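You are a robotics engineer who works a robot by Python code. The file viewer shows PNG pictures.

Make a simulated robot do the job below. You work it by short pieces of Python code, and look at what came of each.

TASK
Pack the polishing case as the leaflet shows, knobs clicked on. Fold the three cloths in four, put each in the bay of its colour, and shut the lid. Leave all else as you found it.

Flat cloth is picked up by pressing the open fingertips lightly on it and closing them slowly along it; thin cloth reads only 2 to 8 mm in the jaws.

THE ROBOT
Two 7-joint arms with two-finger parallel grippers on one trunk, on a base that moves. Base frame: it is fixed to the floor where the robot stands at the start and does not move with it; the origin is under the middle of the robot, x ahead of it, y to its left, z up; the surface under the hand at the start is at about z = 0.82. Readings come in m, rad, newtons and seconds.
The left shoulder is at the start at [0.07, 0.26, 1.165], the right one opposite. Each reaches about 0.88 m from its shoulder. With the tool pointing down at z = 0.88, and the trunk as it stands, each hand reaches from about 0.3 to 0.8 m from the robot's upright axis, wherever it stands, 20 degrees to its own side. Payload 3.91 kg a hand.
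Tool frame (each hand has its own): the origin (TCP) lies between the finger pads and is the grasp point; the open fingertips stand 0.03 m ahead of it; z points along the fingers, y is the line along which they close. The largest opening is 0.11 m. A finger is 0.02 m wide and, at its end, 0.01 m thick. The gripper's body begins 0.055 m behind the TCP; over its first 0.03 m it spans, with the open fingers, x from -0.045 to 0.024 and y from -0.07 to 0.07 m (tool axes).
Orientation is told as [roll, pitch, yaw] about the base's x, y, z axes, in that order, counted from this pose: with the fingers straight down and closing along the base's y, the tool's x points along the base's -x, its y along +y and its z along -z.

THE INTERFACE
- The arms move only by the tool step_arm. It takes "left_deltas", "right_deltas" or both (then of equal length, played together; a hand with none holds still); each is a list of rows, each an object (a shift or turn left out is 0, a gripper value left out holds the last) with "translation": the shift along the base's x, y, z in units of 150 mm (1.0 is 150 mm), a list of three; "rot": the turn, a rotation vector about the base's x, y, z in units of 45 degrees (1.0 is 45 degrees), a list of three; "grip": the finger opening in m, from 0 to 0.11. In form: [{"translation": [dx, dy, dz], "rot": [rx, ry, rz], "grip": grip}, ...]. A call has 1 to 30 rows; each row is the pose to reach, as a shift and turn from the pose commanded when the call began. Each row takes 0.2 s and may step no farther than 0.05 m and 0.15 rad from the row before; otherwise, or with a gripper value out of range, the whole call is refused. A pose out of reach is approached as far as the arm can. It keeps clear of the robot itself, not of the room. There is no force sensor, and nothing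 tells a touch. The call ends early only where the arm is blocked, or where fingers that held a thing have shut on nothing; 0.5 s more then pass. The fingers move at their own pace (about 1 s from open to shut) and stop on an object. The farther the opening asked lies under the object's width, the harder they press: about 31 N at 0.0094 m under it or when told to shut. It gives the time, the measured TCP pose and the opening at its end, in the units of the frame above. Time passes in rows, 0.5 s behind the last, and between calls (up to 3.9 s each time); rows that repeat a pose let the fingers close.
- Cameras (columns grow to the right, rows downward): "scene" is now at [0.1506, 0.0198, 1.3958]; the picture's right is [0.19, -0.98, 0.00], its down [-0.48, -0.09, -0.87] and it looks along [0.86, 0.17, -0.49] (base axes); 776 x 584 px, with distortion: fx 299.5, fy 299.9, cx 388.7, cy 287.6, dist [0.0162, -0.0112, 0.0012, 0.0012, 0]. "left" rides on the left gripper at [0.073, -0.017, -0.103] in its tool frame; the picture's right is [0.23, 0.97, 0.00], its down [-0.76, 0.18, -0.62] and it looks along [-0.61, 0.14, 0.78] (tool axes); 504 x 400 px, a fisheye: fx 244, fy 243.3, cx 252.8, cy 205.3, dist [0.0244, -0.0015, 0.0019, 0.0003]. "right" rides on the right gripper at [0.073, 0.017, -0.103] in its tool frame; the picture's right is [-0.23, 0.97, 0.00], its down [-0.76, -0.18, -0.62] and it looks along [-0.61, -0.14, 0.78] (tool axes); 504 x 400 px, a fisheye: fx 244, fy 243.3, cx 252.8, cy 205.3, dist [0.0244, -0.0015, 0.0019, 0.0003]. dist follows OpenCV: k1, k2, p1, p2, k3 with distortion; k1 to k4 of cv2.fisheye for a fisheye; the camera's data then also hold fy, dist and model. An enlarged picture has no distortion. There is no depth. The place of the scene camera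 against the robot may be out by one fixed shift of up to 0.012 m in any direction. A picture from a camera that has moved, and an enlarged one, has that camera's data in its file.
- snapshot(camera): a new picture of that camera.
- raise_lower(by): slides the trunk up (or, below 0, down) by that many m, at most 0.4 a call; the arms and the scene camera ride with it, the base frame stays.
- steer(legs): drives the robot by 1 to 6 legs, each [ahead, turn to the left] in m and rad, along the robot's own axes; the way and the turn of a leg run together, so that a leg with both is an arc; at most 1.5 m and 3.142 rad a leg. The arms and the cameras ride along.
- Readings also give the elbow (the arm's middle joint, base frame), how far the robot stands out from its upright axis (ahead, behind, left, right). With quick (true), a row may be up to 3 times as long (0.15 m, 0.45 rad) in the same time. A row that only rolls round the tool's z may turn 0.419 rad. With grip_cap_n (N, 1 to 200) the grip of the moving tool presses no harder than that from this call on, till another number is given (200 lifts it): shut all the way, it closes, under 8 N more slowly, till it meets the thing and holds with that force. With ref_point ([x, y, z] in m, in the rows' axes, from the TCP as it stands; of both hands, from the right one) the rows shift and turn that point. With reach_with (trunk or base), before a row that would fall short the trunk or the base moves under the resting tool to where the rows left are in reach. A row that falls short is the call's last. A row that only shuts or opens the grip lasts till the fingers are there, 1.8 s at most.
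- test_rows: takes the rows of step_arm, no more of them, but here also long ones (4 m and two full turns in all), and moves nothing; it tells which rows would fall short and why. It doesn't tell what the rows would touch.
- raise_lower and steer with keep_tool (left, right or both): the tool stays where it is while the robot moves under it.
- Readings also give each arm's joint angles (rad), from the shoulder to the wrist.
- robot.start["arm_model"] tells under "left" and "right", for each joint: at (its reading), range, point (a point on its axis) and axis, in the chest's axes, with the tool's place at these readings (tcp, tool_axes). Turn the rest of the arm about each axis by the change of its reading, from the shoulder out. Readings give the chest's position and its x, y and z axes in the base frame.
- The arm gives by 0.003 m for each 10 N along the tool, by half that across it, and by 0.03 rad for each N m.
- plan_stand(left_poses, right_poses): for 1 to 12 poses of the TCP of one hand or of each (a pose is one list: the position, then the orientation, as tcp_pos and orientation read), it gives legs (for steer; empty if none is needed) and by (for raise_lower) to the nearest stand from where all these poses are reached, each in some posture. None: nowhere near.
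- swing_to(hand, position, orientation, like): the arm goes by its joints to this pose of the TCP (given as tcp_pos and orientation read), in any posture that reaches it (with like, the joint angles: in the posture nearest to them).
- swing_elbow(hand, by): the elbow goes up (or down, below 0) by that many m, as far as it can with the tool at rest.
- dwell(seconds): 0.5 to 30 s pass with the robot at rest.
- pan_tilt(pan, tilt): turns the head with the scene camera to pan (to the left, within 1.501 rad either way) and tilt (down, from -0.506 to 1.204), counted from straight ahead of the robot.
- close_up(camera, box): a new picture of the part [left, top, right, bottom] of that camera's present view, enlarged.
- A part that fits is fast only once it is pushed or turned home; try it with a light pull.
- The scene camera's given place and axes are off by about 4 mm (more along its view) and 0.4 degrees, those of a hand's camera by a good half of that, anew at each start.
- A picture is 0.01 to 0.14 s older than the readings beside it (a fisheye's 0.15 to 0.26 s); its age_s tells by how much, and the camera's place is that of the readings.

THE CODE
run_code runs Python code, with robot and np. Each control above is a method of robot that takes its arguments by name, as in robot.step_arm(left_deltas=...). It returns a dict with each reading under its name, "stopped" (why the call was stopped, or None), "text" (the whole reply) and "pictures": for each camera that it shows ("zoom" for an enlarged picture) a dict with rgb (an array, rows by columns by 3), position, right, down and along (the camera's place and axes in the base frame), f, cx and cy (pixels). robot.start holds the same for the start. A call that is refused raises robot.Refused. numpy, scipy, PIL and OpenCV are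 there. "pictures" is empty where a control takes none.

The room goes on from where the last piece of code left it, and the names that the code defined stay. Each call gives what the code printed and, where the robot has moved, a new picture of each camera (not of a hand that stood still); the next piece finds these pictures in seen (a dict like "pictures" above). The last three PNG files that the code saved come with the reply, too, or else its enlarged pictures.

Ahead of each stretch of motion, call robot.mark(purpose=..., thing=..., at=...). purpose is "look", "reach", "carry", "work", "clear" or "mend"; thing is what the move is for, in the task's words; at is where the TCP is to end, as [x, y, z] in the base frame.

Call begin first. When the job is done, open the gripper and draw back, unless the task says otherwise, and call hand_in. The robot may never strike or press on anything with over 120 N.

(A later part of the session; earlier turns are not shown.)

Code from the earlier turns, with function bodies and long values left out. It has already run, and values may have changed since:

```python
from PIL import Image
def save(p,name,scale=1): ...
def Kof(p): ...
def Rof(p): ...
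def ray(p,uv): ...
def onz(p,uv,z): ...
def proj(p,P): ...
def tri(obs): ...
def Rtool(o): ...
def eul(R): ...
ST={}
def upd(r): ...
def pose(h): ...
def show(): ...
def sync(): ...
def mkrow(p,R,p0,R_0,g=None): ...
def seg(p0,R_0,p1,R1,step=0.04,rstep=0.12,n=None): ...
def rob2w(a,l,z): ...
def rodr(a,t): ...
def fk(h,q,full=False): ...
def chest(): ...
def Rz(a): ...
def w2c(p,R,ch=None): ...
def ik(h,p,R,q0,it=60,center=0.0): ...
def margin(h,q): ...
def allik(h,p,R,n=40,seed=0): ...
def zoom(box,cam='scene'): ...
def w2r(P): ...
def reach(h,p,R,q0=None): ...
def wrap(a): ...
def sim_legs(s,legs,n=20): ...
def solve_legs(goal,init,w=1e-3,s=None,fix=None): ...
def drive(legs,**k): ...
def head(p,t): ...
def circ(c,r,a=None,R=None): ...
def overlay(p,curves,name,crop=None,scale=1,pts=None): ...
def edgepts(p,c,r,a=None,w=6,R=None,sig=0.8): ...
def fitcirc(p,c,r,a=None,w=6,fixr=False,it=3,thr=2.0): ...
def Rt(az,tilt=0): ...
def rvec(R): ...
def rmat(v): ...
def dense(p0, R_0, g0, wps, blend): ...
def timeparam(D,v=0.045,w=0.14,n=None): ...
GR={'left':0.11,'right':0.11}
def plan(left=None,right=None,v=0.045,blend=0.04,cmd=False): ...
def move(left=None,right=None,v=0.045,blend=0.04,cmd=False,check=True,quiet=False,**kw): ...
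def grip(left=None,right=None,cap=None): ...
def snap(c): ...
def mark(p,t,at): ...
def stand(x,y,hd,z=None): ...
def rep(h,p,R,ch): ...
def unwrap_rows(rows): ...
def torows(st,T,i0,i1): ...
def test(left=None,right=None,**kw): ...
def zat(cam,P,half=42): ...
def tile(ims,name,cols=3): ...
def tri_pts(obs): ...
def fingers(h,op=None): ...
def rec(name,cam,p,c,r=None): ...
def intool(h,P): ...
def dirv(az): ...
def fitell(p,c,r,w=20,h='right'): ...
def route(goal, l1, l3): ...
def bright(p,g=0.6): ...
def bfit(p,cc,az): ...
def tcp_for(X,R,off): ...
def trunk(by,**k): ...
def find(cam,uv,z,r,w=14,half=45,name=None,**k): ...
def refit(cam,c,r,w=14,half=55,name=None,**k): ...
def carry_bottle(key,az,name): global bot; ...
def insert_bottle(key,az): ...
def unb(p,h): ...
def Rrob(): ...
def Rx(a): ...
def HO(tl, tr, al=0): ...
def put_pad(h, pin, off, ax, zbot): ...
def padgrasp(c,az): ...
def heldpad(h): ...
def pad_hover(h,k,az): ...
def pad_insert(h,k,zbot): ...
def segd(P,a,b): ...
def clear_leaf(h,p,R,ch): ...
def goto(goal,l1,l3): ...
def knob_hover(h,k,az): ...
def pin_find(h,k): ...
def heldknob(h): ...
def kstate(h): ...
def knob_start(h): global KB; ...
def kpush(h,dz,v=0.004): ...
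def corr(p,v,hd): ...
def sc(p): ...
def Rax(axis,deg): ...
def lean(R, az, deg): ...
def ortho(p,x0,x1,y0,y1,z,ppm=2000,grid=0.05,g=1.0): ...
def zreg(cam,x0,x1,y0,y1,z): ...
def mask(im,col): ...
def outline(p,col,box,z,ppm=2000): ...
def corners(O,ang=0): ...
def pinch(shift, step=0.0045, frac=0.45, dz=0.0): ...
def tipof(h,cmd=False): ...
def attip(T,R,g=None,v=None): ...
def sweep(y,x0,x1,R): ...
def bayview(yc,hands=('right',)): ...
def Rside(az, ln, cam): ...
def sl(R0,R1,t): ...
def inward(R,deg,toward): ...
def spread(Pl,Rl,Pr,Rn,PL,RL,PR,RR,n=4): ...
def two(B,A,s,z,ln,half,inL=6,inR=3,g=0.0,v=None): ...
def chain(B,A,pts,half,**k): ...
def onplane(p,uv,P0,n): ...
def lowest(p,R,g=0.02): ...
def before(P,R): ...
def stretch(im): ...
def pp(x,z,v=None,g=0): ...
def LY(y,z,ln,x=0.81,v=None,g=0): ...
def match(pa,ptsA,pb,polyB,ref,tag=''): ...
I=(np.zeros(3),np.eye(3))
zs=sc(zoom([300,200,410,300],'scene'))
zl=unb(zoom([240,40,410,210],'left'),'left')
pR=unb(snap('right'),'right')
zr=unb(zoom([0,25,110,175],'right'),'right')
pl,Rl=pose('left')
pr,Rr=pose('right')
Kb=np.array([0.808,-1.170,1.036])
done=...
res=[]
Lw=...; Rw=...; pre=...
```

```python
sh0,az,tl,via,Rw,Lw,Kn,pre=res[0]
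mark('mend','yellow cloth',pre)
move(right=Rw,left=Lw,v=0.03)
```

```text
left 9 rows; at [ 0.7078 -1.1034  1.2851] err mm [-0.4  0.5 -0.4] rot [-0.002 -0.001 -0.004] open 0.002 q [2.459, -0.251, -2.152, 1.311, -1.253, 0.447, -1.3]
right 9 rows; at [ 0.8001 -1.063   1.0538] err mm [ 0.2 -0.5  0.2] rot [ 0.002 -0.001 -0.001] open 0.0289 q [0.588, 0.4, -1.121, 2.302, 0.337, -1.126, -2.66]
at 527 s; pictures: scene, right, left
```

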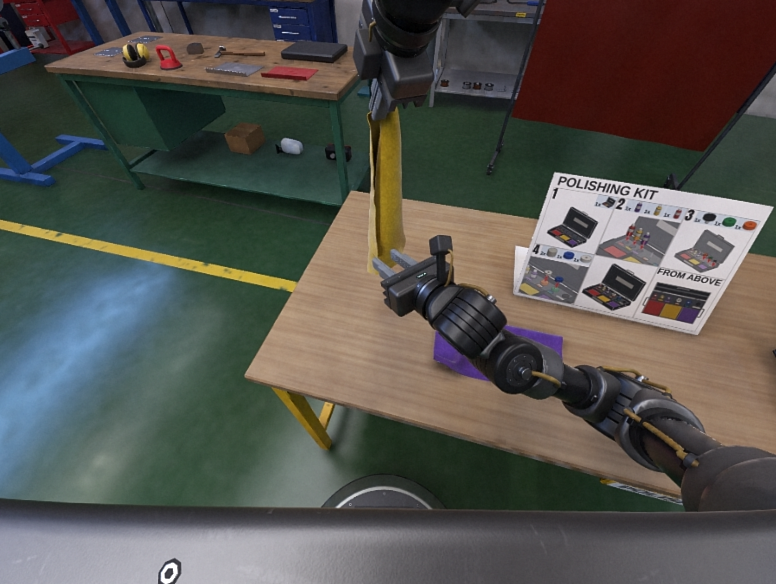

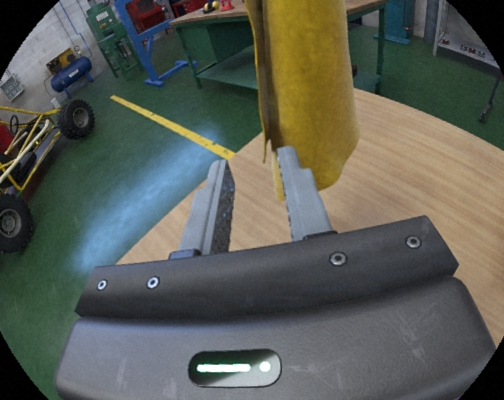

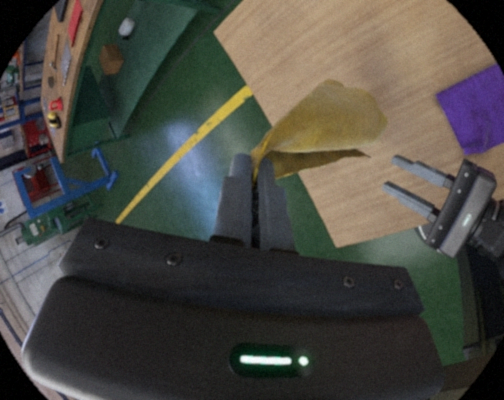

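```python
zs=sc(zat('scene',Kn,36));zr=unb(zoom([170,40,340,210],'right'),'right');zl=unb(zoom([300,70,460,230],'left'),'left')
Image.fromarray(bright(zs,0.6)['rgb']).save('a.png');Image.fromarray(bright(zr,0.6)['rgb']).resize((1008,1008),Image.LANCZOS).save('b.png');Image.fromarray(bright(zl,0.55)['rgb']).save('c.png')
```

```text
at 527 s; pictures: a.png, b.png, c.png
```

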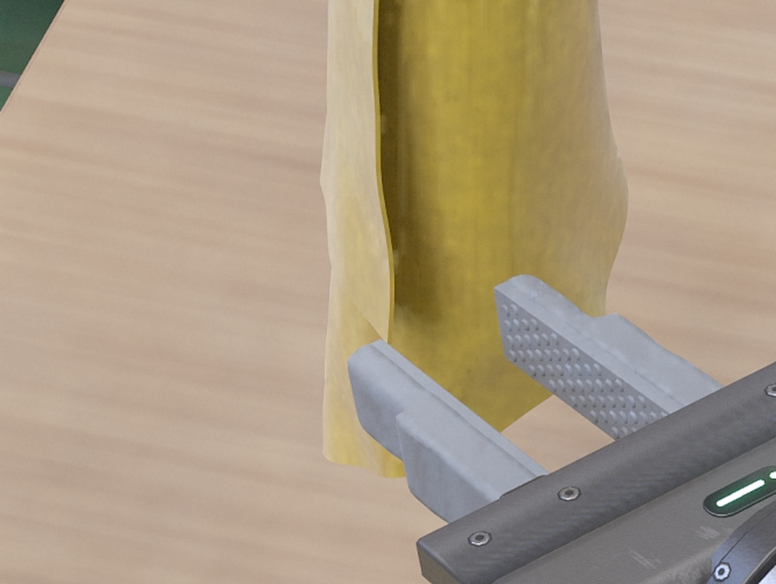

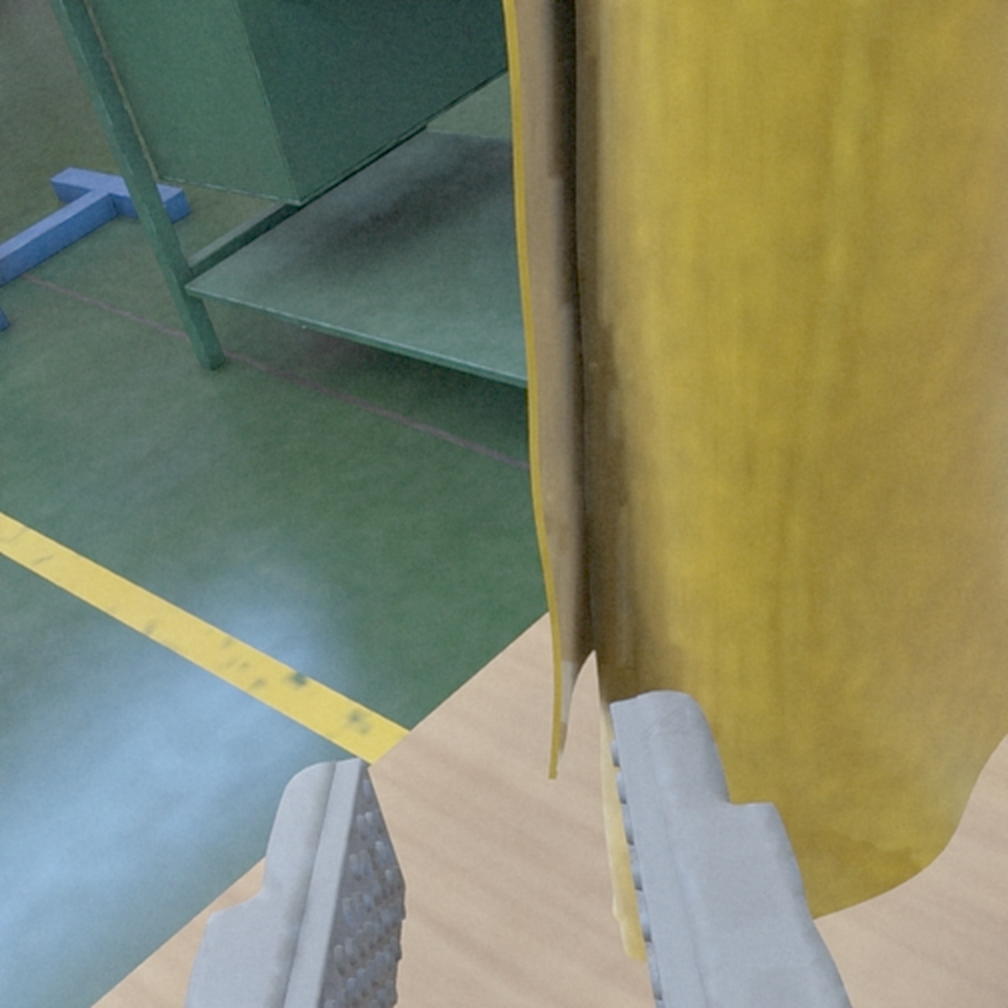

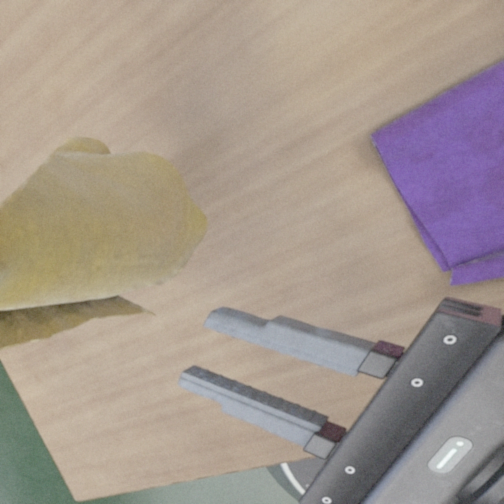

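```python
pr,Rr=pose('right');ref=(pr,Rr)
X,e=tri([(zr,(276,389)),(zl,(155,315))]);print('tip',X,Rr.T@(X-pr),e)
eN=np.array([(552,778),(556,700),(552,620),(540,520),(532,420),(525,300),(518,160),(508,0)])/2
match(zs,[(391,320),(392,280),(388,240),(381,190),(377,130),(376,60)],zr,eN,ref,'N')
zr2=unb(zoom([170,40,340,210],'right'),'right');zs2=sc(zat('scene',Kn,36))
tile([bright(zs2,0.6)['rgb'],bright(zr2,0.6)['rgb']],'a.png',2)
```

```text
tip [ 0.7568 -1.1047  1.0172] [-0.0197  0.0021  0.0676] [0.002080202155071233, 0.002080202155071399]
N (391, 320) [ 0.7539 -1.1023  1.0244] e 0.0 [277. 369.] tool [-0.0126  0.0059  0.066 ]
N (392, 280) [ 0.7505 -1.1027  1.0347] e 0.0 [277. 336.] tool [-0.002   0.008   0.0658]
N (388, 240) [ 0.747  -1.1044  1.0444] e 0.0 [275. 301.] tool [0.0083 0.0094 0.0668]
N (381, 190) [ 0.7431 -1.1068  1.0564] e 0.0 [270. 256.] tool [0.021  0.0105 0.068 ]
N (377, 130) [ 0.7388 -1.1085  1.071 ] e 0.0 [265. 196.] tool [0.0362 0.0124 0.0682]
N (376, 60) [ 0.7344 -1.1094  1.0881] e 0.0 [261. 118.] tool [0.0537 0.015  0.0674]
at 527 s; pictures: a.png
```

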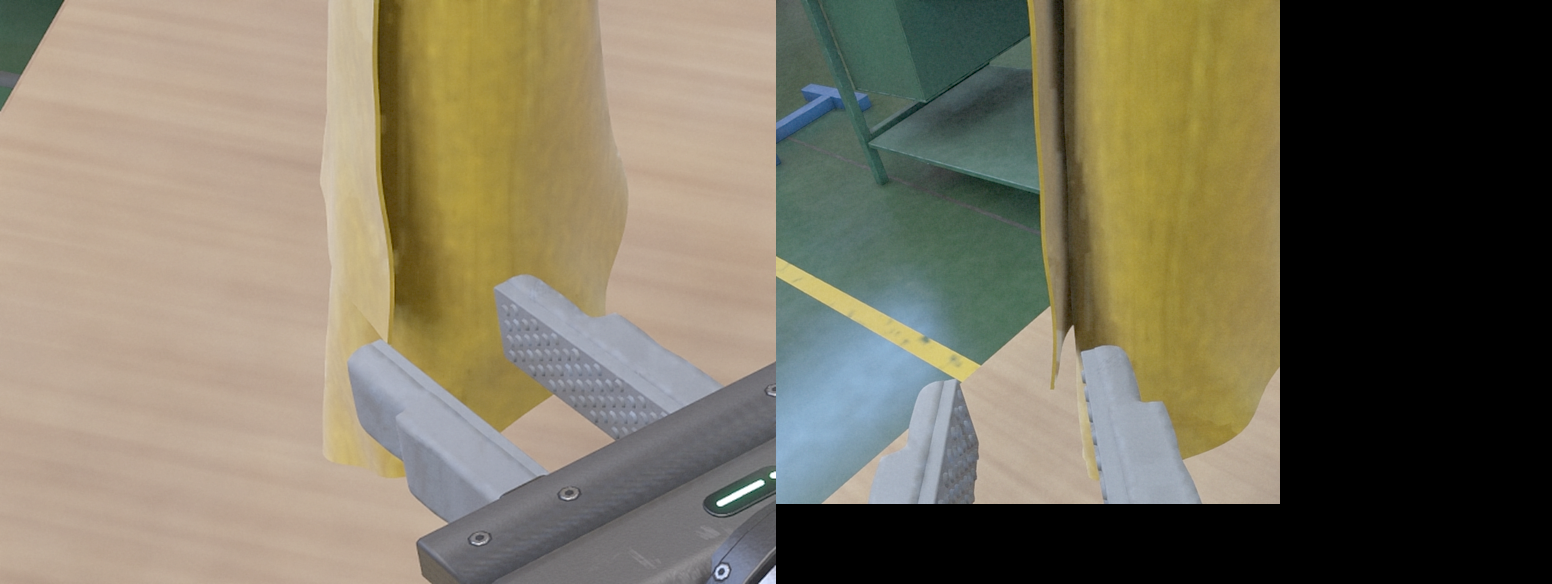

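```python
Tg=pr+Rr@np.array([-0.001,-0.001,0.090])
w=[attip(Tg-0.03*Rr[:,2],Rr,0.026,0.012),attip(Tg,Rr,0.026,0.012)]
mark('mend','yellow cloth',w[-1][0])
move(right=w)
zr=unb(zoom([170,40,340,210],'right'),'right');zs=sc(zat('scene',Kn,36))
tile([bright(zs,0.6)['rgb'],bright(zr,0.6)['rgb']],'a.png',2)
```

```text
right 7 rows; at [ 0.7602 -1.1049  1.0376] err mm [-0.5  0.2  0.4] rot [ 0.001  0.001 -0.001] open 0.0259 q [0.674, 0.342, -1.131, 2.096, 0.204, -1.025, -2.496]
at 529 s; pictures: scene, right, a.png
```

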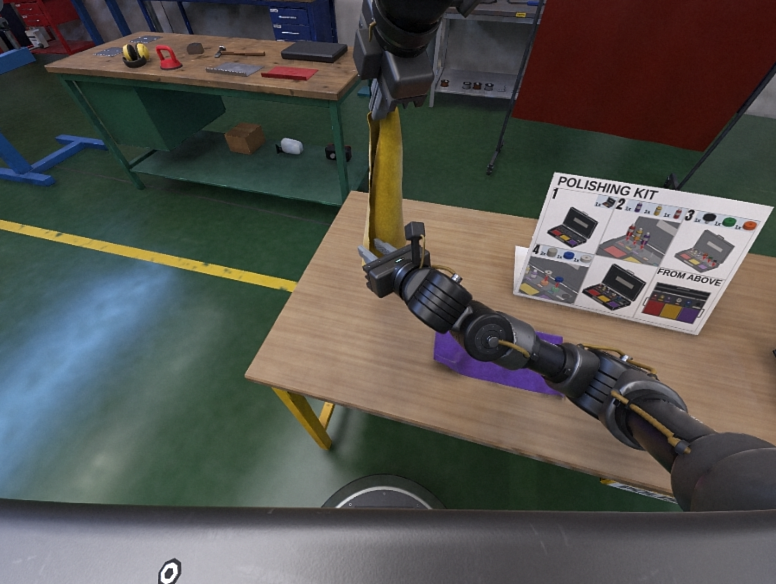

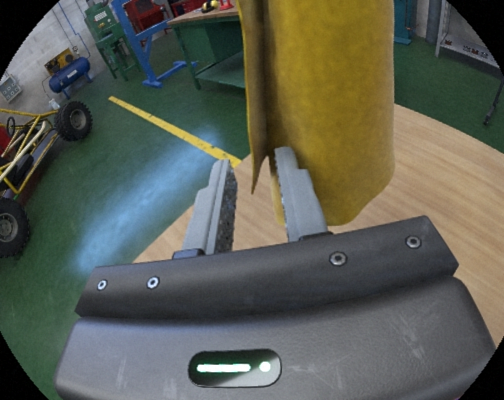

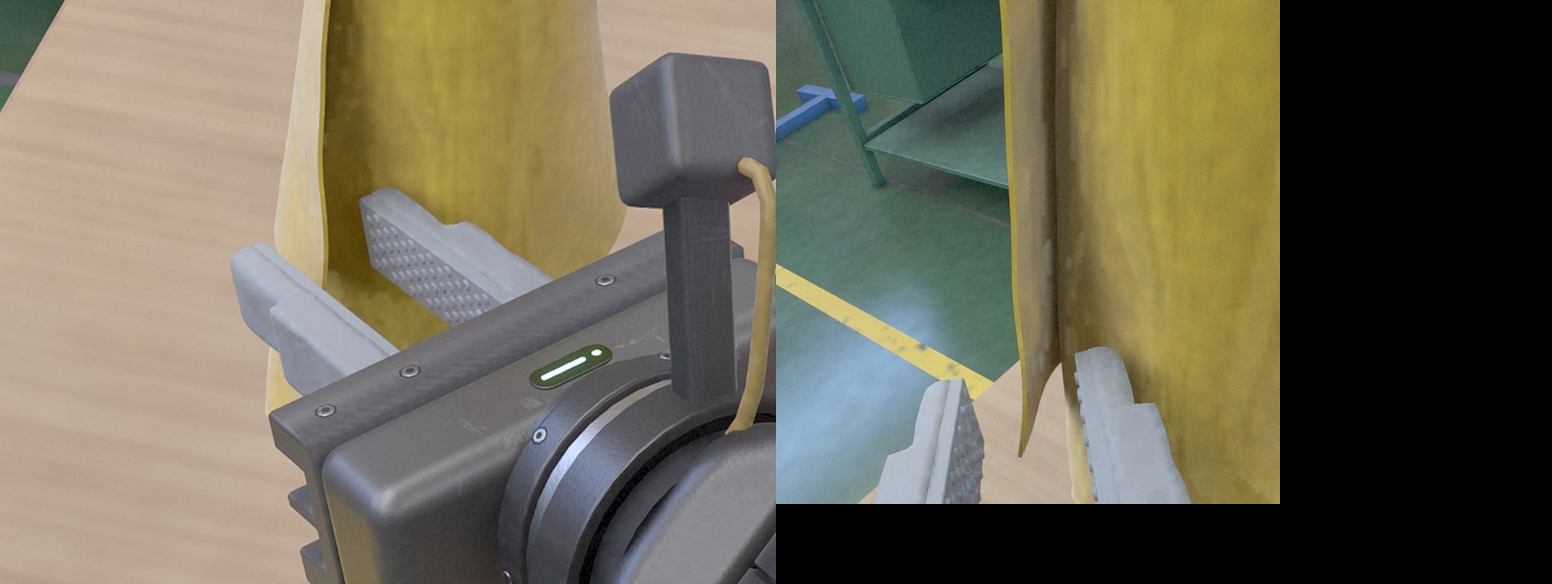

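```python
pr,Rr=pose('right');ref=(pr,Rr)
eN=np.array([(1020,457),(1023,400),(1020,350),(1015,300),(1011,200),(1007,100),(1003,0)])-[776,0]
match(zs,[(325,280),(326,250),(322,200),(321,150),(324,80)],zr,eN,ref,'N');
```

```text
N (325, 280) [ 0.7485 -1.1204  1.0288] e 0.0 [246. 426.] tool [-0.0035 -0.0024  0.0209]
N (326, 250) [ 0.7453 -1.1207  1.036 ] e 0.0 [247. 397.] tool [ 0.0041 -0.0003  0.0214]
N (322, 200) [ 0.7407 -1.1225  1.0478] e 0.0 [243. 345.] tool [0.0167 0.0018 0.0226]
N (321, 150) [ 0.7374 -1.123   1.0607] e 0.0 [238. 287.] tool [0.0299 0.0038 0.0219]
N (324, 80) [ 0.7327 -1.1228  1.0782] e 0.0 [235. 196.] tool [0.0476 0.0074 0.0203]
at 529 s; pictures: none, as the robot has not moved
```

```python
w=[(pr+Rr@np.array([0.0,-0.014,0.002]),Rr,0.026,0.008)]
mark('mend','yellow cloth',w[-1][0])
move(right=w)
zr=unb(zoom([170,40,340,210],'right'),'right');zs=sc(zat('scene',Kn,36))
tile([bright(zs,0.6)['rgb'],bright(zr,0.6)['rgb']],'a.png',2)
```

```text
right 2 rows; at [ 0.7695 -1.1164  1.0372] err mm [ 0.6 -0.4  0.2] rot [-0.     0.     0.002] open 0.0259 q [0.663, 0.302, -1.155, 2.091, 0.284, -1.042, -2.578]
at 530 s; pictures: scene, right, a.png
```

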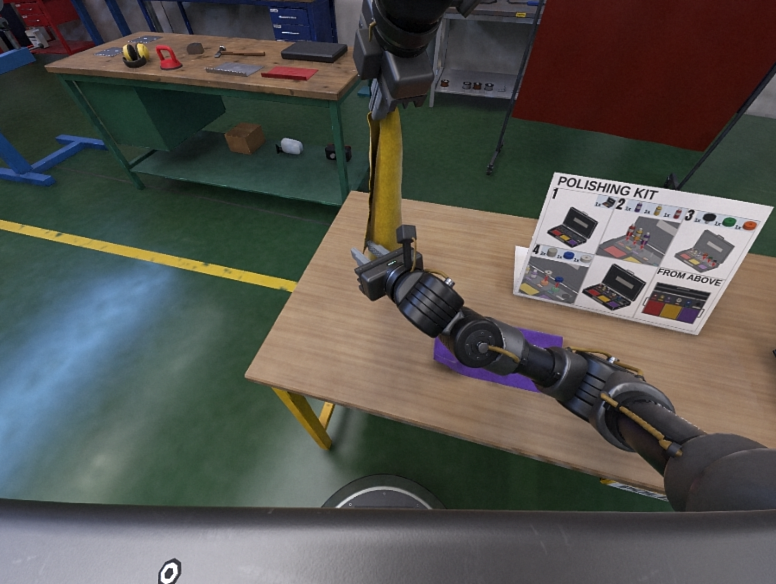

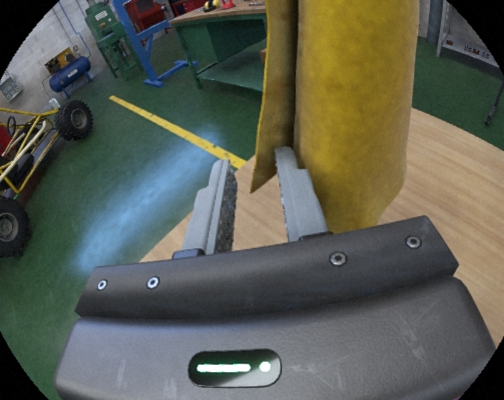

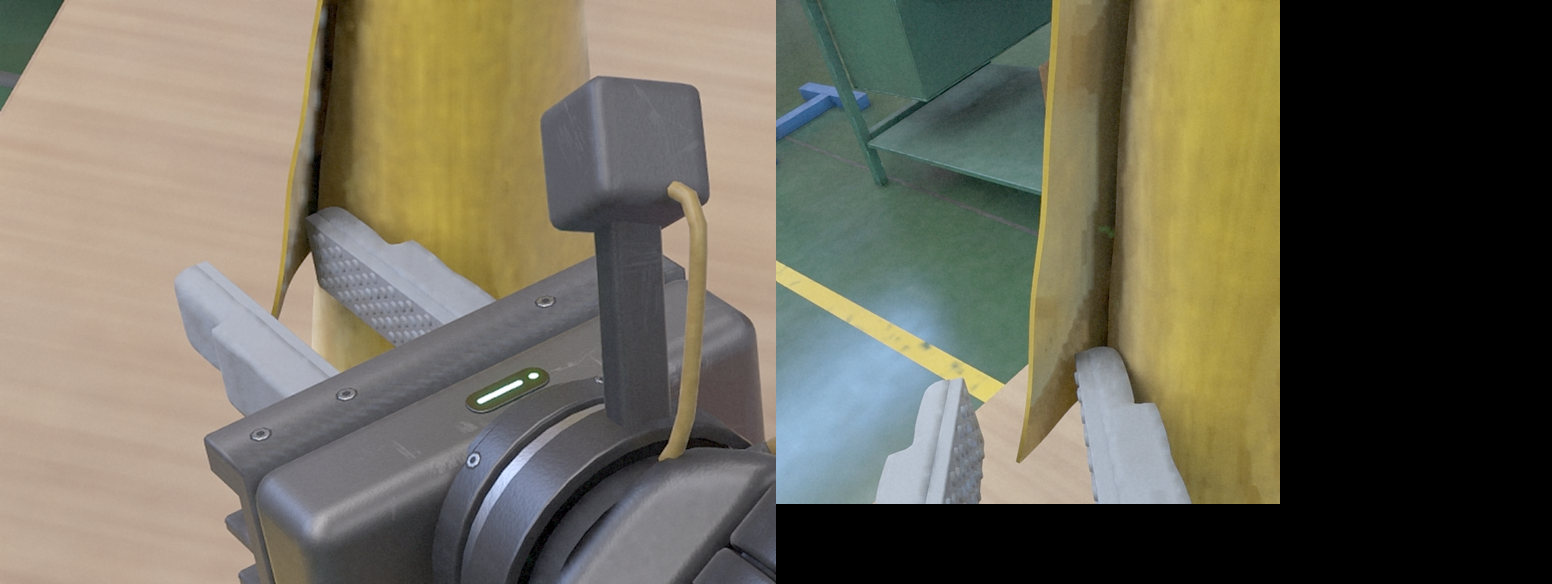

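```python
pr,Rr=pose('right');ref=(pr,Rr)
eN=np.array([(1019,461),(1028,420),(1032,370),(1033,300),(1042,220),(1047,120),(1053,0)])-[776,0]
match(zs,[(276,310),(282,270),(287,220),(294,160)],zr,eN,ref,'N');
d=Rr@np.array([0,0.009,0.003]);n=4
rows=[{'translation':[float(v) for v in d*i/n/0.15],'grip':float(0.026*(1-i/n))} for i in range(1,n+1)];rows.append(dict(rows[-1]))
upd(robot.step_arm(right_deltas=rows));GR['right']=0.0;sync();print(ST['right_opening'])
zr=unb(zoom([170,40,340,210],'right'),'right');zs=sc(zat('scene',Kn,36))
tile([bright(zs,0.6)['rgb'],bright(zr,0.6)['rgb']],'a.png',2)
```

```text
N (276, 310) [ 0.7591 -1.13    1.0266] e 0.0 [248. 437.] tool [-0.0058 -0.002   0.0192]
N (282, 270) [ 0.7551 -1.129   1.0365] e 0.0 [254. 401.] tool [0.0043 0.0016 0.0186]
N (287, 220) [ 0.7511 -1.1282  1.0494] e 0.0 [256. 349.] tool [0.0173 0.0051 0.0174]
N (294, 160) [ 0.7469 -1.1268  1.0649] e 0.0 [259. 279.] tool [0.0328 0.0091 0.0151]
0.0018
at 533 s; pictures: scene, right, a.png
```

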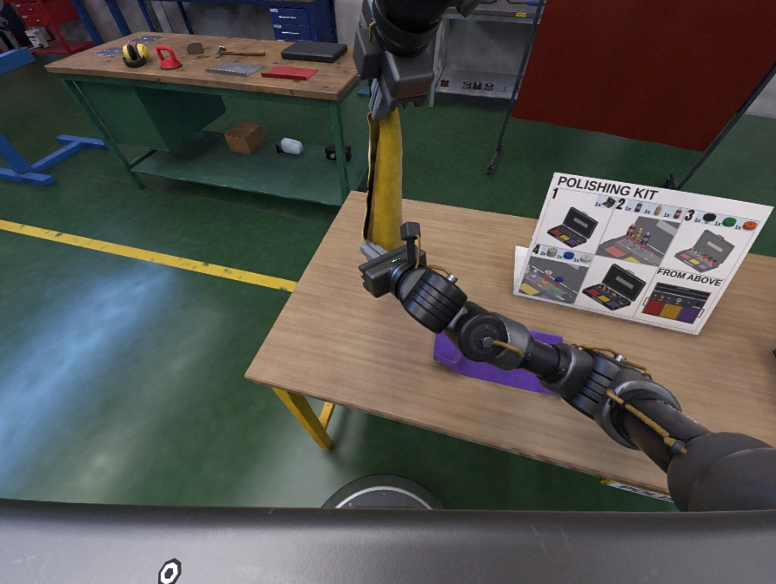

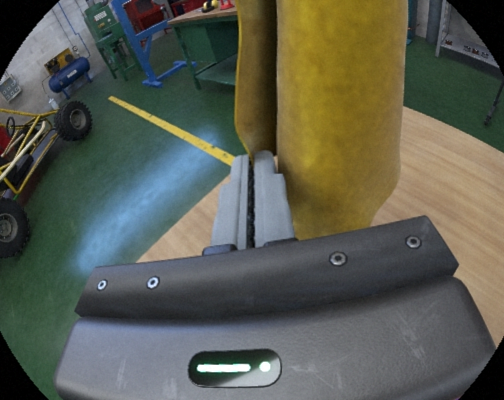

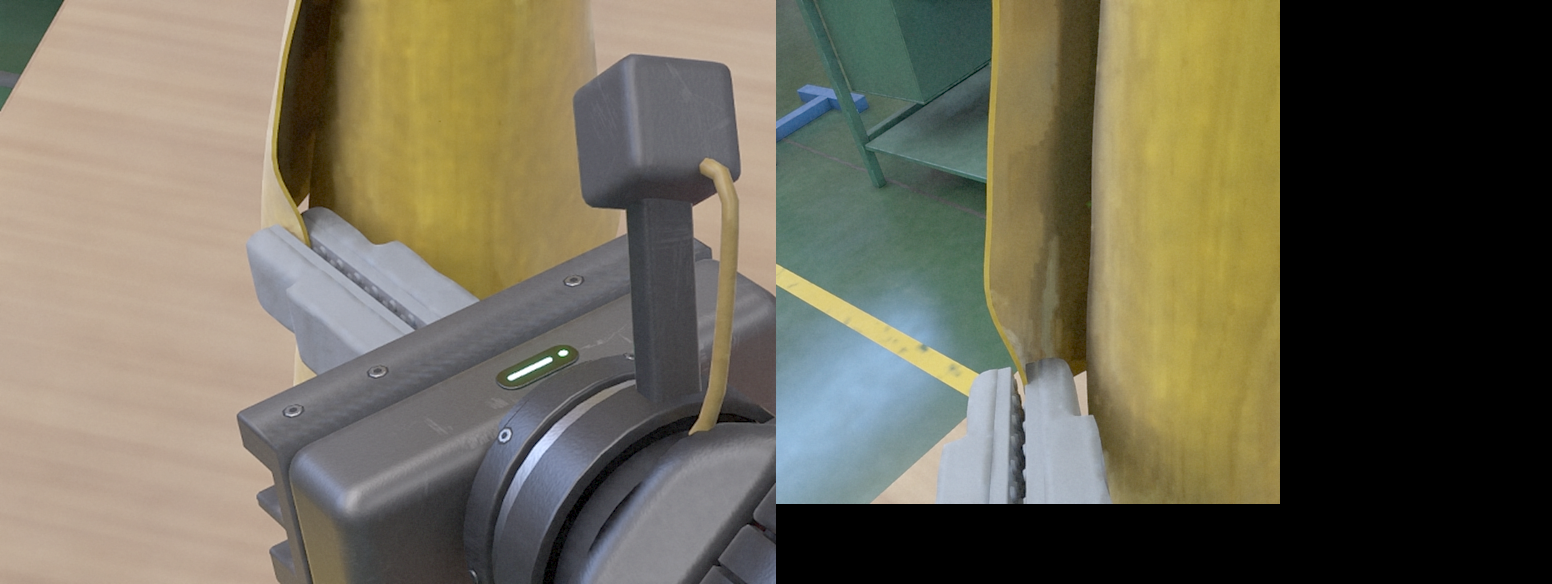

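```python
pl,Rl=pose('left');pr,Rr=pose('right');print(np.linalg.norm(tipof('left')-tipof('right')))
def twoY(B,A,s,z,ln,half,inL=35,inR=4,g=0.0,v=None,lnL=None):
    f=dirv(A);r=dirv(A-90);c=np.array([B[0],B[1],0])+s*f+[0,0,z]
    RL=inward(Rside(A,ln if lnL is None else lnL,'l'),inL,r);RR=inward(Rside(A,ln,'r' if False else 'l'),inR,-r)
    return attip(c-half*r,RL,g,v),attip(c+half*r,RR,g,v)
A=188;B=(0.86,-1.13)
l0,r0=twoY(B,A,0.0,1.15,18,0.112)
Lw,Rw=spread(pl,Rl,pr,Rr,l0[0],l0[1],r0[0],r0[1])
# left: yaw through 'camera away', fingers easing from forward-lean to inward-lean
zs_=[(1-t)*Rl[:,2]+t*l0[1][:,2] for t in (0.25,0.5,0.75,1)];az0=np.degrees(np.arctan2(Rl[1,0],Rl[0,0]));az1=A+90
tl0=tipof('left');tl1=l0[0]+0.03*l0[1][:,2];tr0=tipof('right');tr1=r0[0]+0.03*r0[1][:,2]
Lw=[];Rw=[]
for t,z_,dz in zip((0.25,0.5,0.75,1),zs_,(0.02,0.03,0.02,0)):
    z_=z_/np.linalg.norm(z_);x_=dirv(az0+(az1-az0)*t);x_=x_-z_*(x_@z_);x_/=np.linalg.norm(x_);R_=np.c_[x_,np.cross(z_,x_),z_] if t<1 else l0[1]
    c=(1-t)*(tl0+tr0)/2+t*(tl1+tr1)/2+[0,0,dz];d0=tl0-tr0;d1=tl1-tr1
    u=(1-t)*d0/np.linalg.norm(d0)+t*d1/np.linalg.norm(d1);u/=np.linalg.norm(u);d=u*min((1-t)*np.linalg.norm(d0)+t*np.linalg.norm(d1),0.222 if t<1 else 1)
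    Lw.append(attip(c+d/2,R_,0));Rw.append(attip(c-d/2,sl(Rr,r0[1],t),0))
st_,T_=plan(Lw,Rw,0.035);print([round(float(np.linalg.norm((a[0]+0.03*a[1][:,2])-(b[0]+0.03*b[1][:,2]))),3) for a,b in zip(T_['left'],T_['right'])])
print(test(left=Lw,right=Rw,v=0.035))
W=[twoY(B,A,s,z,ln,0.114) for s,z,ln in [(0.03,1.08,20),(0.17,0.925,28),(0.10,0.91,34),(0.06,0.875,38),(0.02,0.838,40)]]
print(test(left=Lw+[w[0] for w in W],right=Rw+[w[1] for w in W]))
P_,R_=W[-1][0][:2];print(lowest(P_,R_,0.016),(np.array([[x,y,z] for x in(0.05,0.1) for y in(-0.04,0.01) for z in(-0.08,-0.13)])@R_.T+P_)[:,2].min())
```

```text
0.23768426630193343
[0.235, 0.23, 0.227, 0.224, 0.222, 0.219, 0.216, 0.214, 0.214, 0.215, 0.215, 0.216, 0.215, 0.215, 0.216, 0.217, 0.219, 0.219, 0.22, 0.221, 0.223, 0.224]
(22, 'every row is in reach')
(32, 'every row is in reach')
(np.float64(0.8358), np.float64(0.822)) 0.8373757473111525
at 533 s; pictures: scene
```

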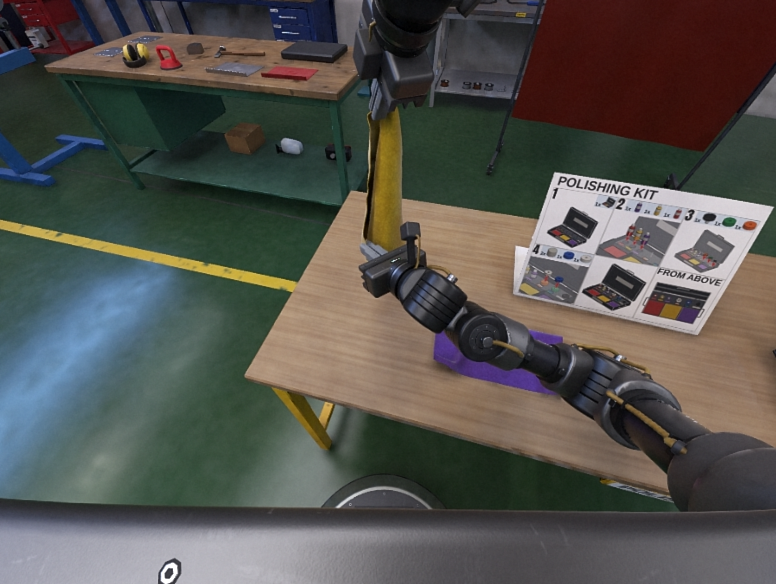

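```python
l0,r0=twoY(B,A,0.0,1.15,18,0.116);Lw[-1]=l0;Rw[-1]=r0
mark('mend','yellow cloth',l0[0])
move(left=Lw,right=Rw,v=0.035)
zs=sc(zoom([210,190,470,385],'scene'));zr=unb(zoom([130,0,340,210],'right'),'right');zl=unb(zoom([150,80,360,290],'left'),'left')
Image.fromarray(bright(zs,0.7)['rgb']).save('a.png');tile([bright(zl,0.6)['rgb'],bright(zr,0.6)['rgb']],'b.png',2)
```

```text
left 22 rows; at [ 0.8862 -1.2613  1.1731] err mm [ 0.1 -0.4 -0.3] rot [-0.001 -0.     0.001] open 0.002 q [2.03, 0.998, -1.679, 2.264, -0.923, 0.274, 1.302]
right 22 rows; at [ 0.8532 -1.0127  1.1788] err mm [ 0.5 -0.9  0.3] rot [-0.001 -0.003 -0.004] open 0.0018 q [2.224, 0.18, -1.67, 2.154, -1.309, 0.236, -1.073]
at 538 s; pictures: scene, right, left, a.png, b.png
```

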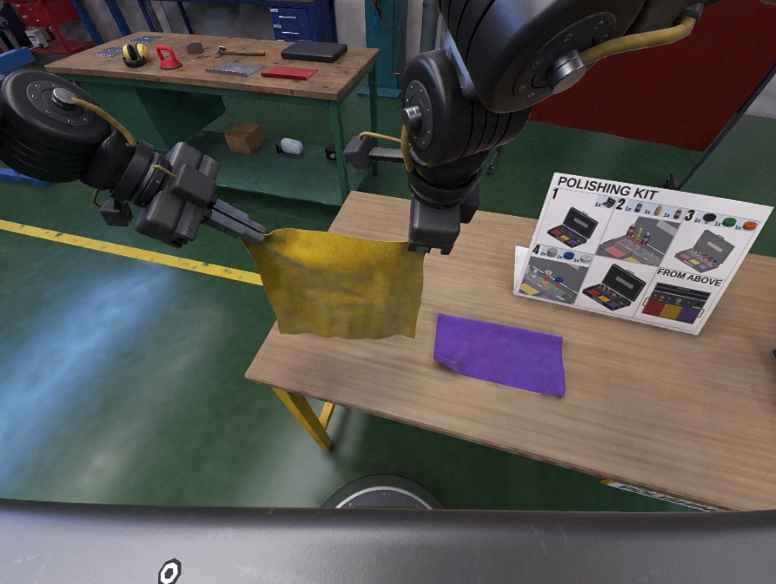

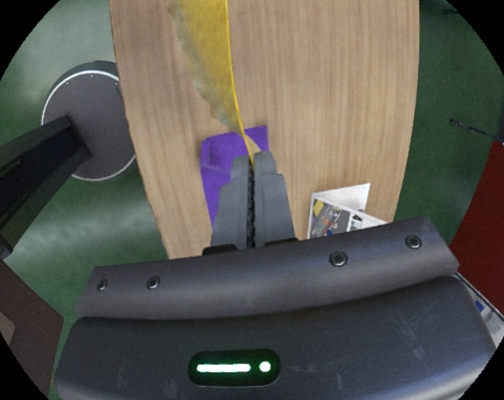

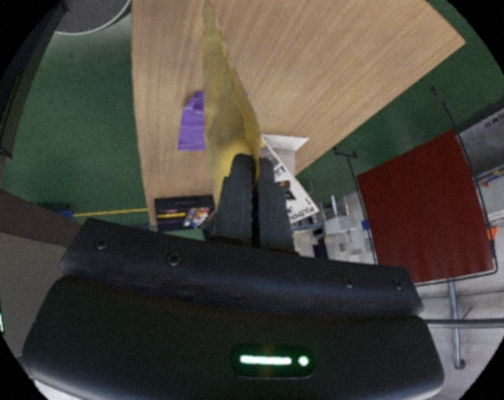

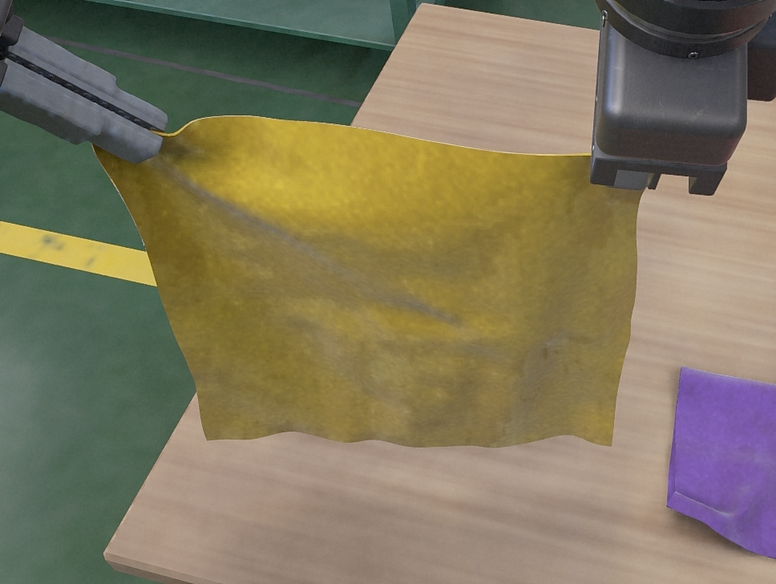

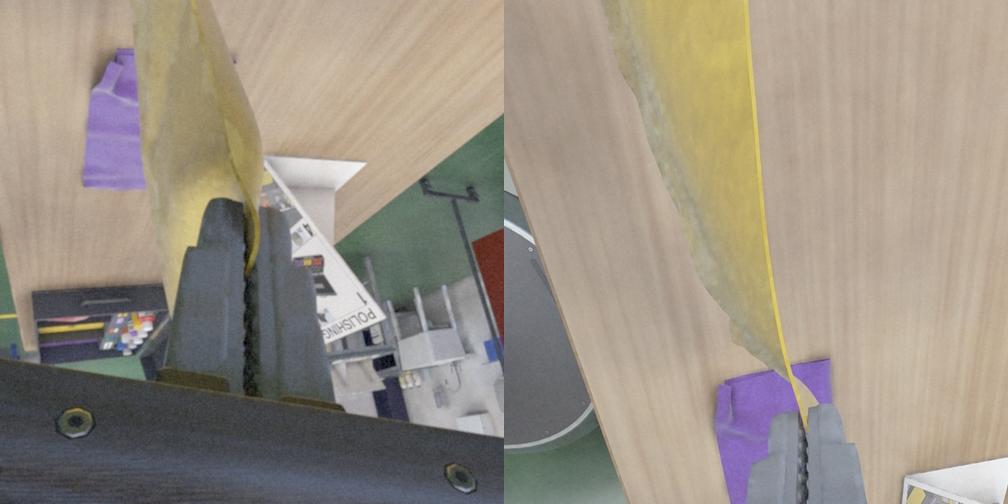

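```python
W=[twoY(B,A,s,z,ln,h) for s,z,ln,h in [(0.008,1.105,18,0.118),(0.065,1.04,23,0.118),(0.172,0.933,28,0.118)]]
mark('work','yellow cloth',W[-1][0][0])
move(left=[w[0] for w in W],right=[w[1] for w in W],v=0.028)
zs=sc(zoom([245,225,440,375],'scene'))
Image.fromarray(bright(zs,0.7)['rgb']).save('a.png')
Image.fromarray(ortho(zs,0.62,0.92,-1.35,-0.95,0.823,2500,grid=0.02,g=0.7)).save('b.png')
print(tipof('left'),tipof('right'))
```

```text
left 12 rows; at [ 0.72   -1.286   0.9552] err mm [0.1 0.2 0.5] rot [-0.001 -0.003 -0.002] open 0.002 q [1.492, 0.754, -1.826, 1.635, -0.52, 0.068, 0.642]
right 12 rows; at [ 0.6867 -1.0325  0.9588] err mm [-0.2  0.6 -0.6] rot [-0.005  0.002  0.001] open 0.0018 q [1.777, 0.119, -2.11, 1.676, -0.983, -0.342, -1.55]
[ 0.7063 -1.2706  0.9334] [ 0.673  -1.0367  0.9324]
at 541 s; pictures: scene, right, left, a.png, b.png
```

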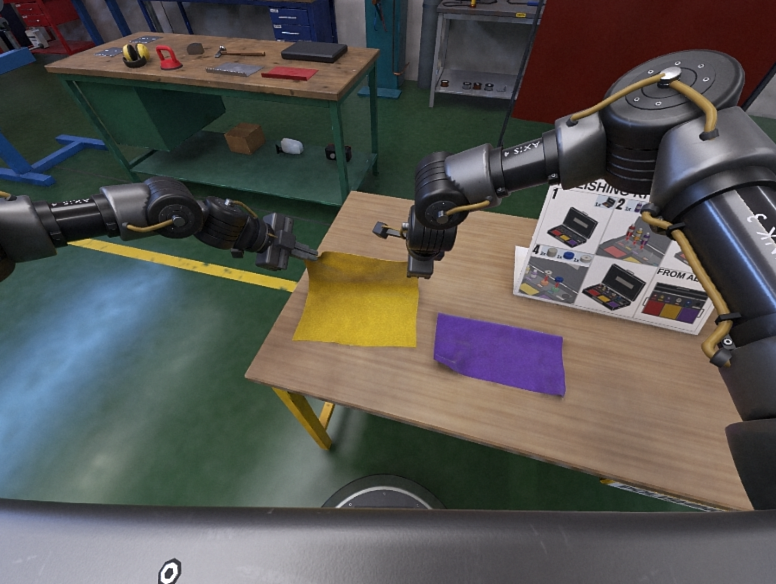

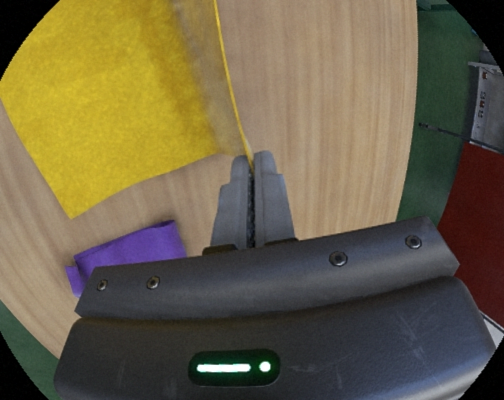

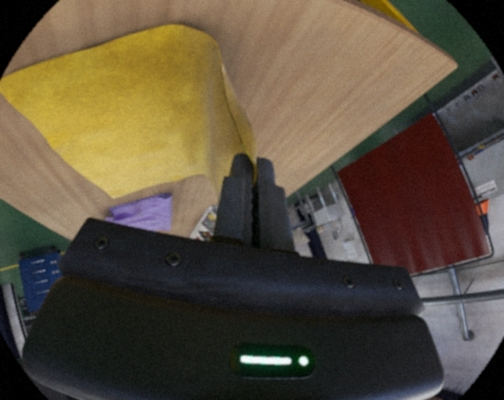

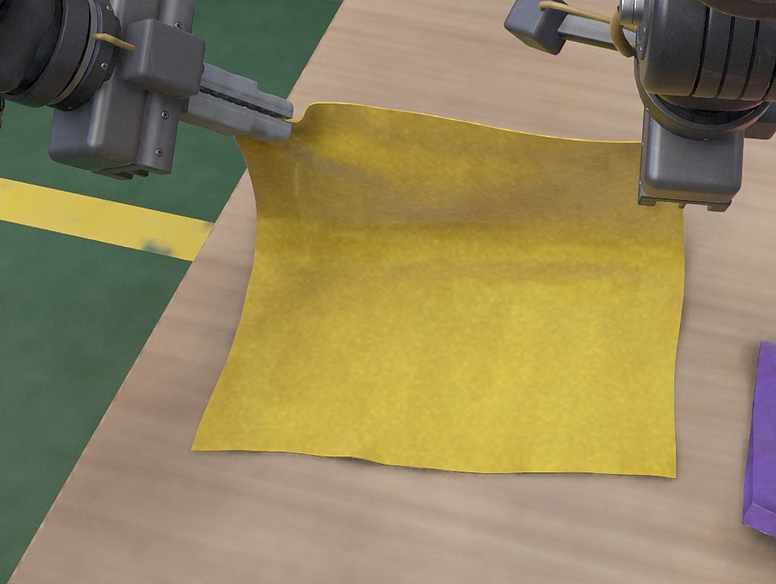

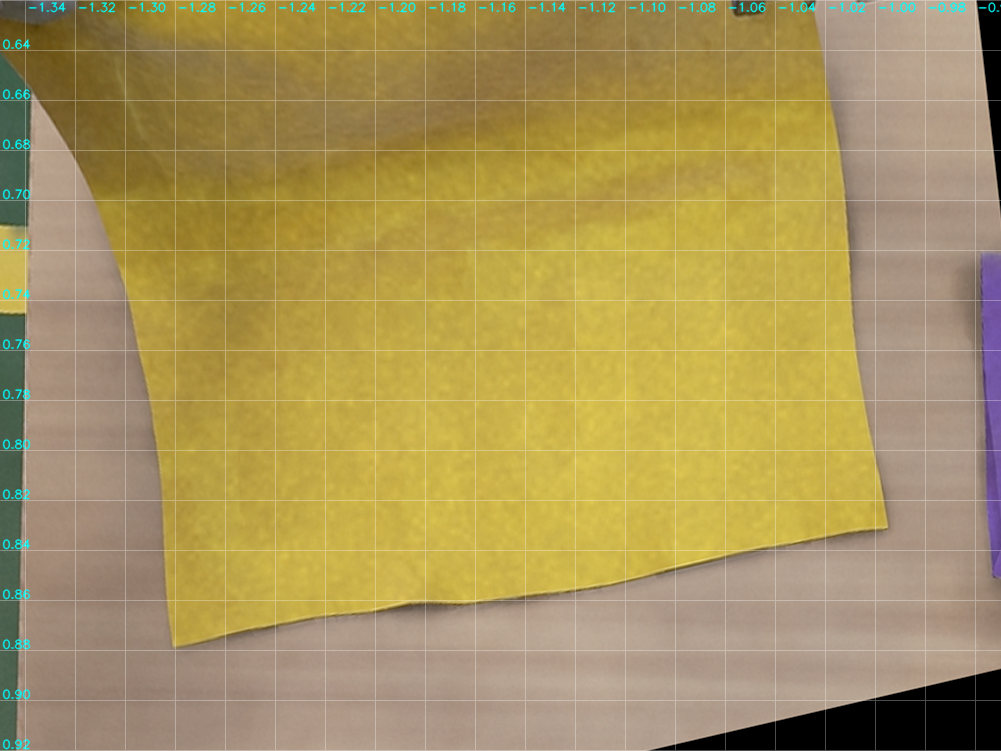

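```python
A=189;B=np.array([0.855,-1.138])+0.007*dirv(A-90)[:2]
W=[twoY(B,A,s,z,ln,0.118) for s,z,ln in [(0.122,0.924,31),(0.072,0.897,35),(0.032,0.864,38),(0.014,0.840,40)]]
W[-1]=(twoY(B,A,0.018,0.842,40,0.118)[0],twoY(B,A,0.012,0.838,40,0.118)[1])
ex=[(W[-1][0][0]-0.03*W[-1][0][1][:,2],W[-1][0][1],0.016,None)];exr=[(W[-1][1][0]-0.02*W[-1][1][1][:,2],W[-1][1][1],0.016,None)]
print(test(left=[w[0] for w in W]+ex,right=[w[1] for w in W]+exr,v=0.025,blend=0.01))
mark('work','yellow cloth',W[-1][0][0])
move(left=[w[0] for w in W],right=[w[1] for w in W],v=0.025,blend=0.02)
zs=sc(zoom([255,265,430,375],'scene'));zl=unb(zoom([130,0,370,240],'left'),'left');zr=unb(zoom([140,10,360,230],'right'),'right')
Image.fromarray(bright(zs,0.7)['rgb']).save('a.png')
b_=(0.66,0.92,-1.34,-0.96)
tile([ortho(p_,*b_,0.826,2000,grid=0.02,g=0.7) for p_ in (zs,zr)],'c.png',2)
```

```text
(10, 'every row is in reach')
left 9 rows; at [ 0.8728 -1.2655  0.8605] err mm [-0.1 -0.5 -0.3] rot [ 0.001  0.001 -0.   ] open 0.002 q [1.105, 0.991, -1.913, 2.061, -0.003, -0.382, 0.185]
right 9 rows; at [ 0.8422 -1.0112  0.8609] err mm [-0.1  0.1 -0. ] rot [ 0.009 -0.002 -0.003] open 0.0018 q [1.553, -0.241, -2.36, 2.037, -1.4, -0.883, -0.623]
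at 544 s; pictures: scene, right, left, a.png, c.png
```

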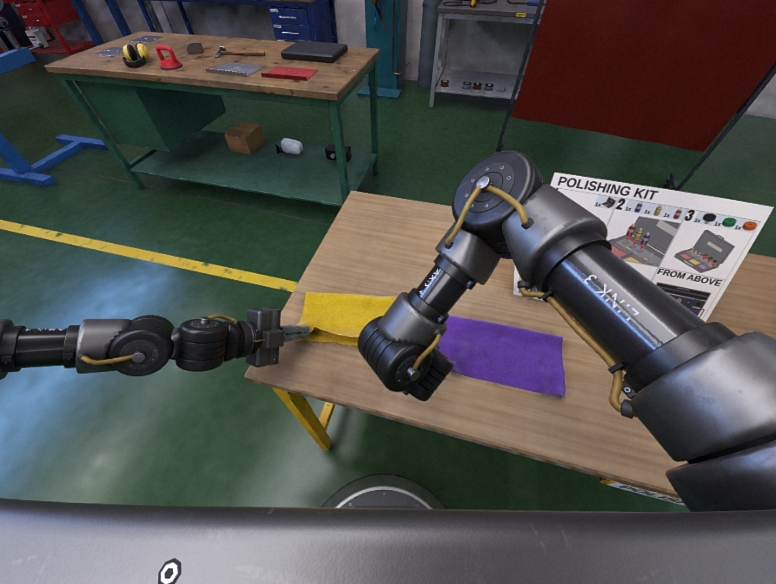

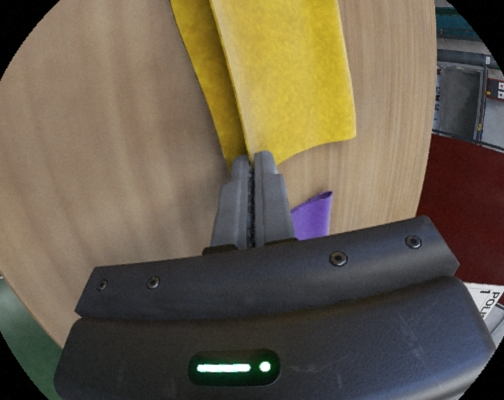

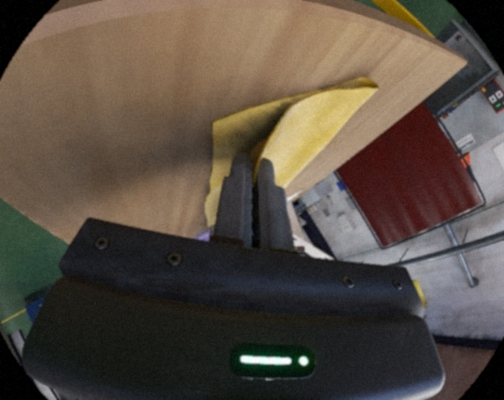

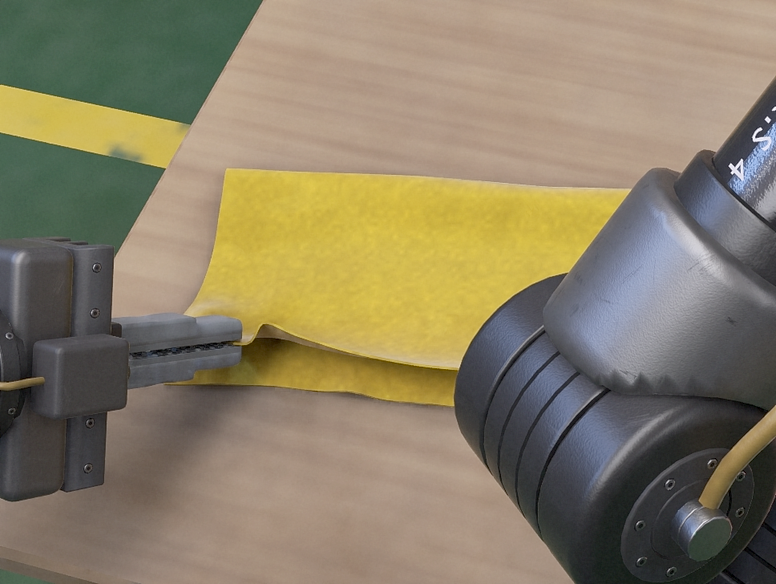

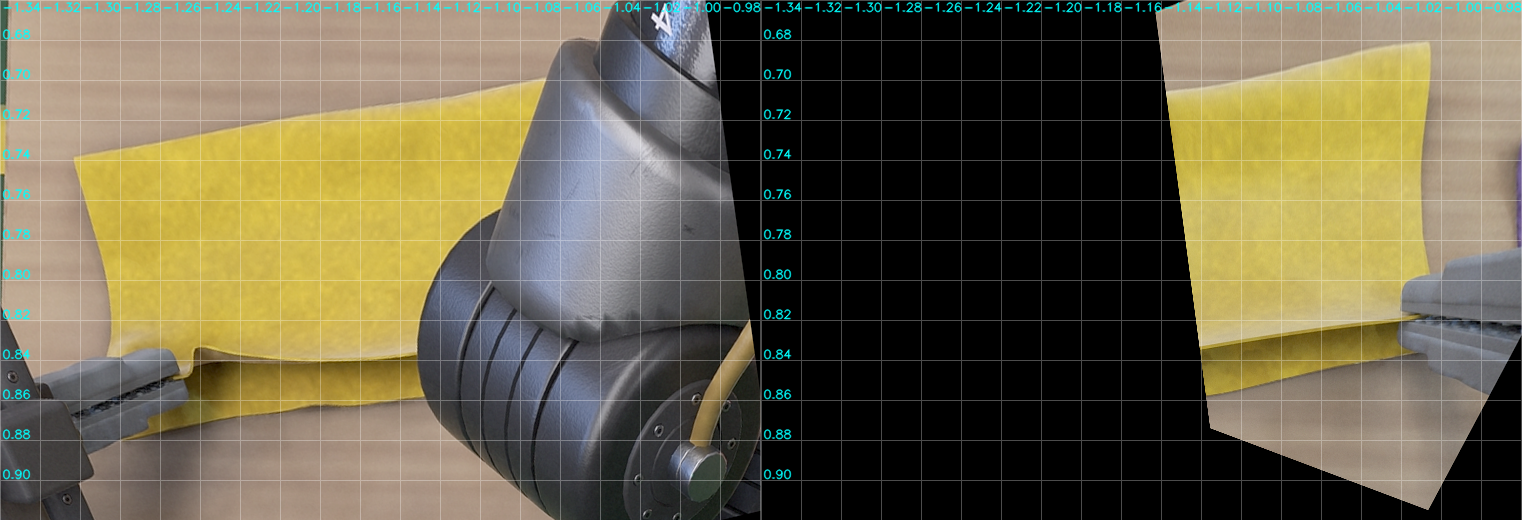

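```python
pl,Rl=pose('left');pr,Rr=pose('right');g2=0.040
PLc=np.array([0.784,-1.155,0.905]);PRc=np.array([0.795,-0.82,0.905]);RLc=Rt(189);RRc=Rt(179)
Lw=[(pl-0.036*Rl[:,2]+[0,0,-0.003],Rl,0.016,0.015),(pl+[0.0,-0.01,0.075],sl(Rl,RLc,0.35),0.03,None),(PLc,RLc,g2,None)]
Rw=[(pr-0.022*Rr[:,2]+[0.004,0,-0.002],Rr,0.016,0.015),(pr+[0.015,0.06,0.07],sl(Rr,RRc,0.35),0.03,None),(PRc,RRc,g2,None)]
print(test(left=Lw,right=Rw,blend=0.015))
mark('clear','yellow cloth',Lw[0][0])
grip(left=0.016,right=0.016)
mark('reach','yellow and purple cloths',PLc)
move(left=Lw,right=Rw,blend=0.015)
pL=unb(snap('left'),'left');pR=unb(snap('right'),'right');zs=sc(zoom([265,265,590,415],'scene'))
tile([stretch(ortho(pL,0.66,0.90,-1.33,-0.97,0.825,2100,grid=0.02,g=0.7)),stretch(ortho(pR,0.68,0.92,-1.0,-0.64,0.825,2100,grid=0.02,g=0.7))],'c.png',2)
Image.fromarray(bright(zs,0.7)['rgb']).save('a.png')
```

```text
(16, 'every row is in reach')
left opening 0.0159 None
right opening 0.0159 None
left 16 rows; at [ 0.7841 -1.1538  0.9053] err mm [0.1 1.2 0.3] rot [ 0.004 -0.003  0.007] open 0.0399 q [1.684, 0.084, -2.1, 1.522, -1.056, 0.141, -0.175]
right 16 rows; at [ 0.7949 -0.8199  0.9052] err mm [-0.1  0.1  0.2] rot [0.004 0.003 0.001] open 0.0398 q [1.721, 0.592, -2.147, 2.03, -1.077, -0.099, 0.035]
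at 550 s; pictures: scene, right, left, c.png, a.png
```

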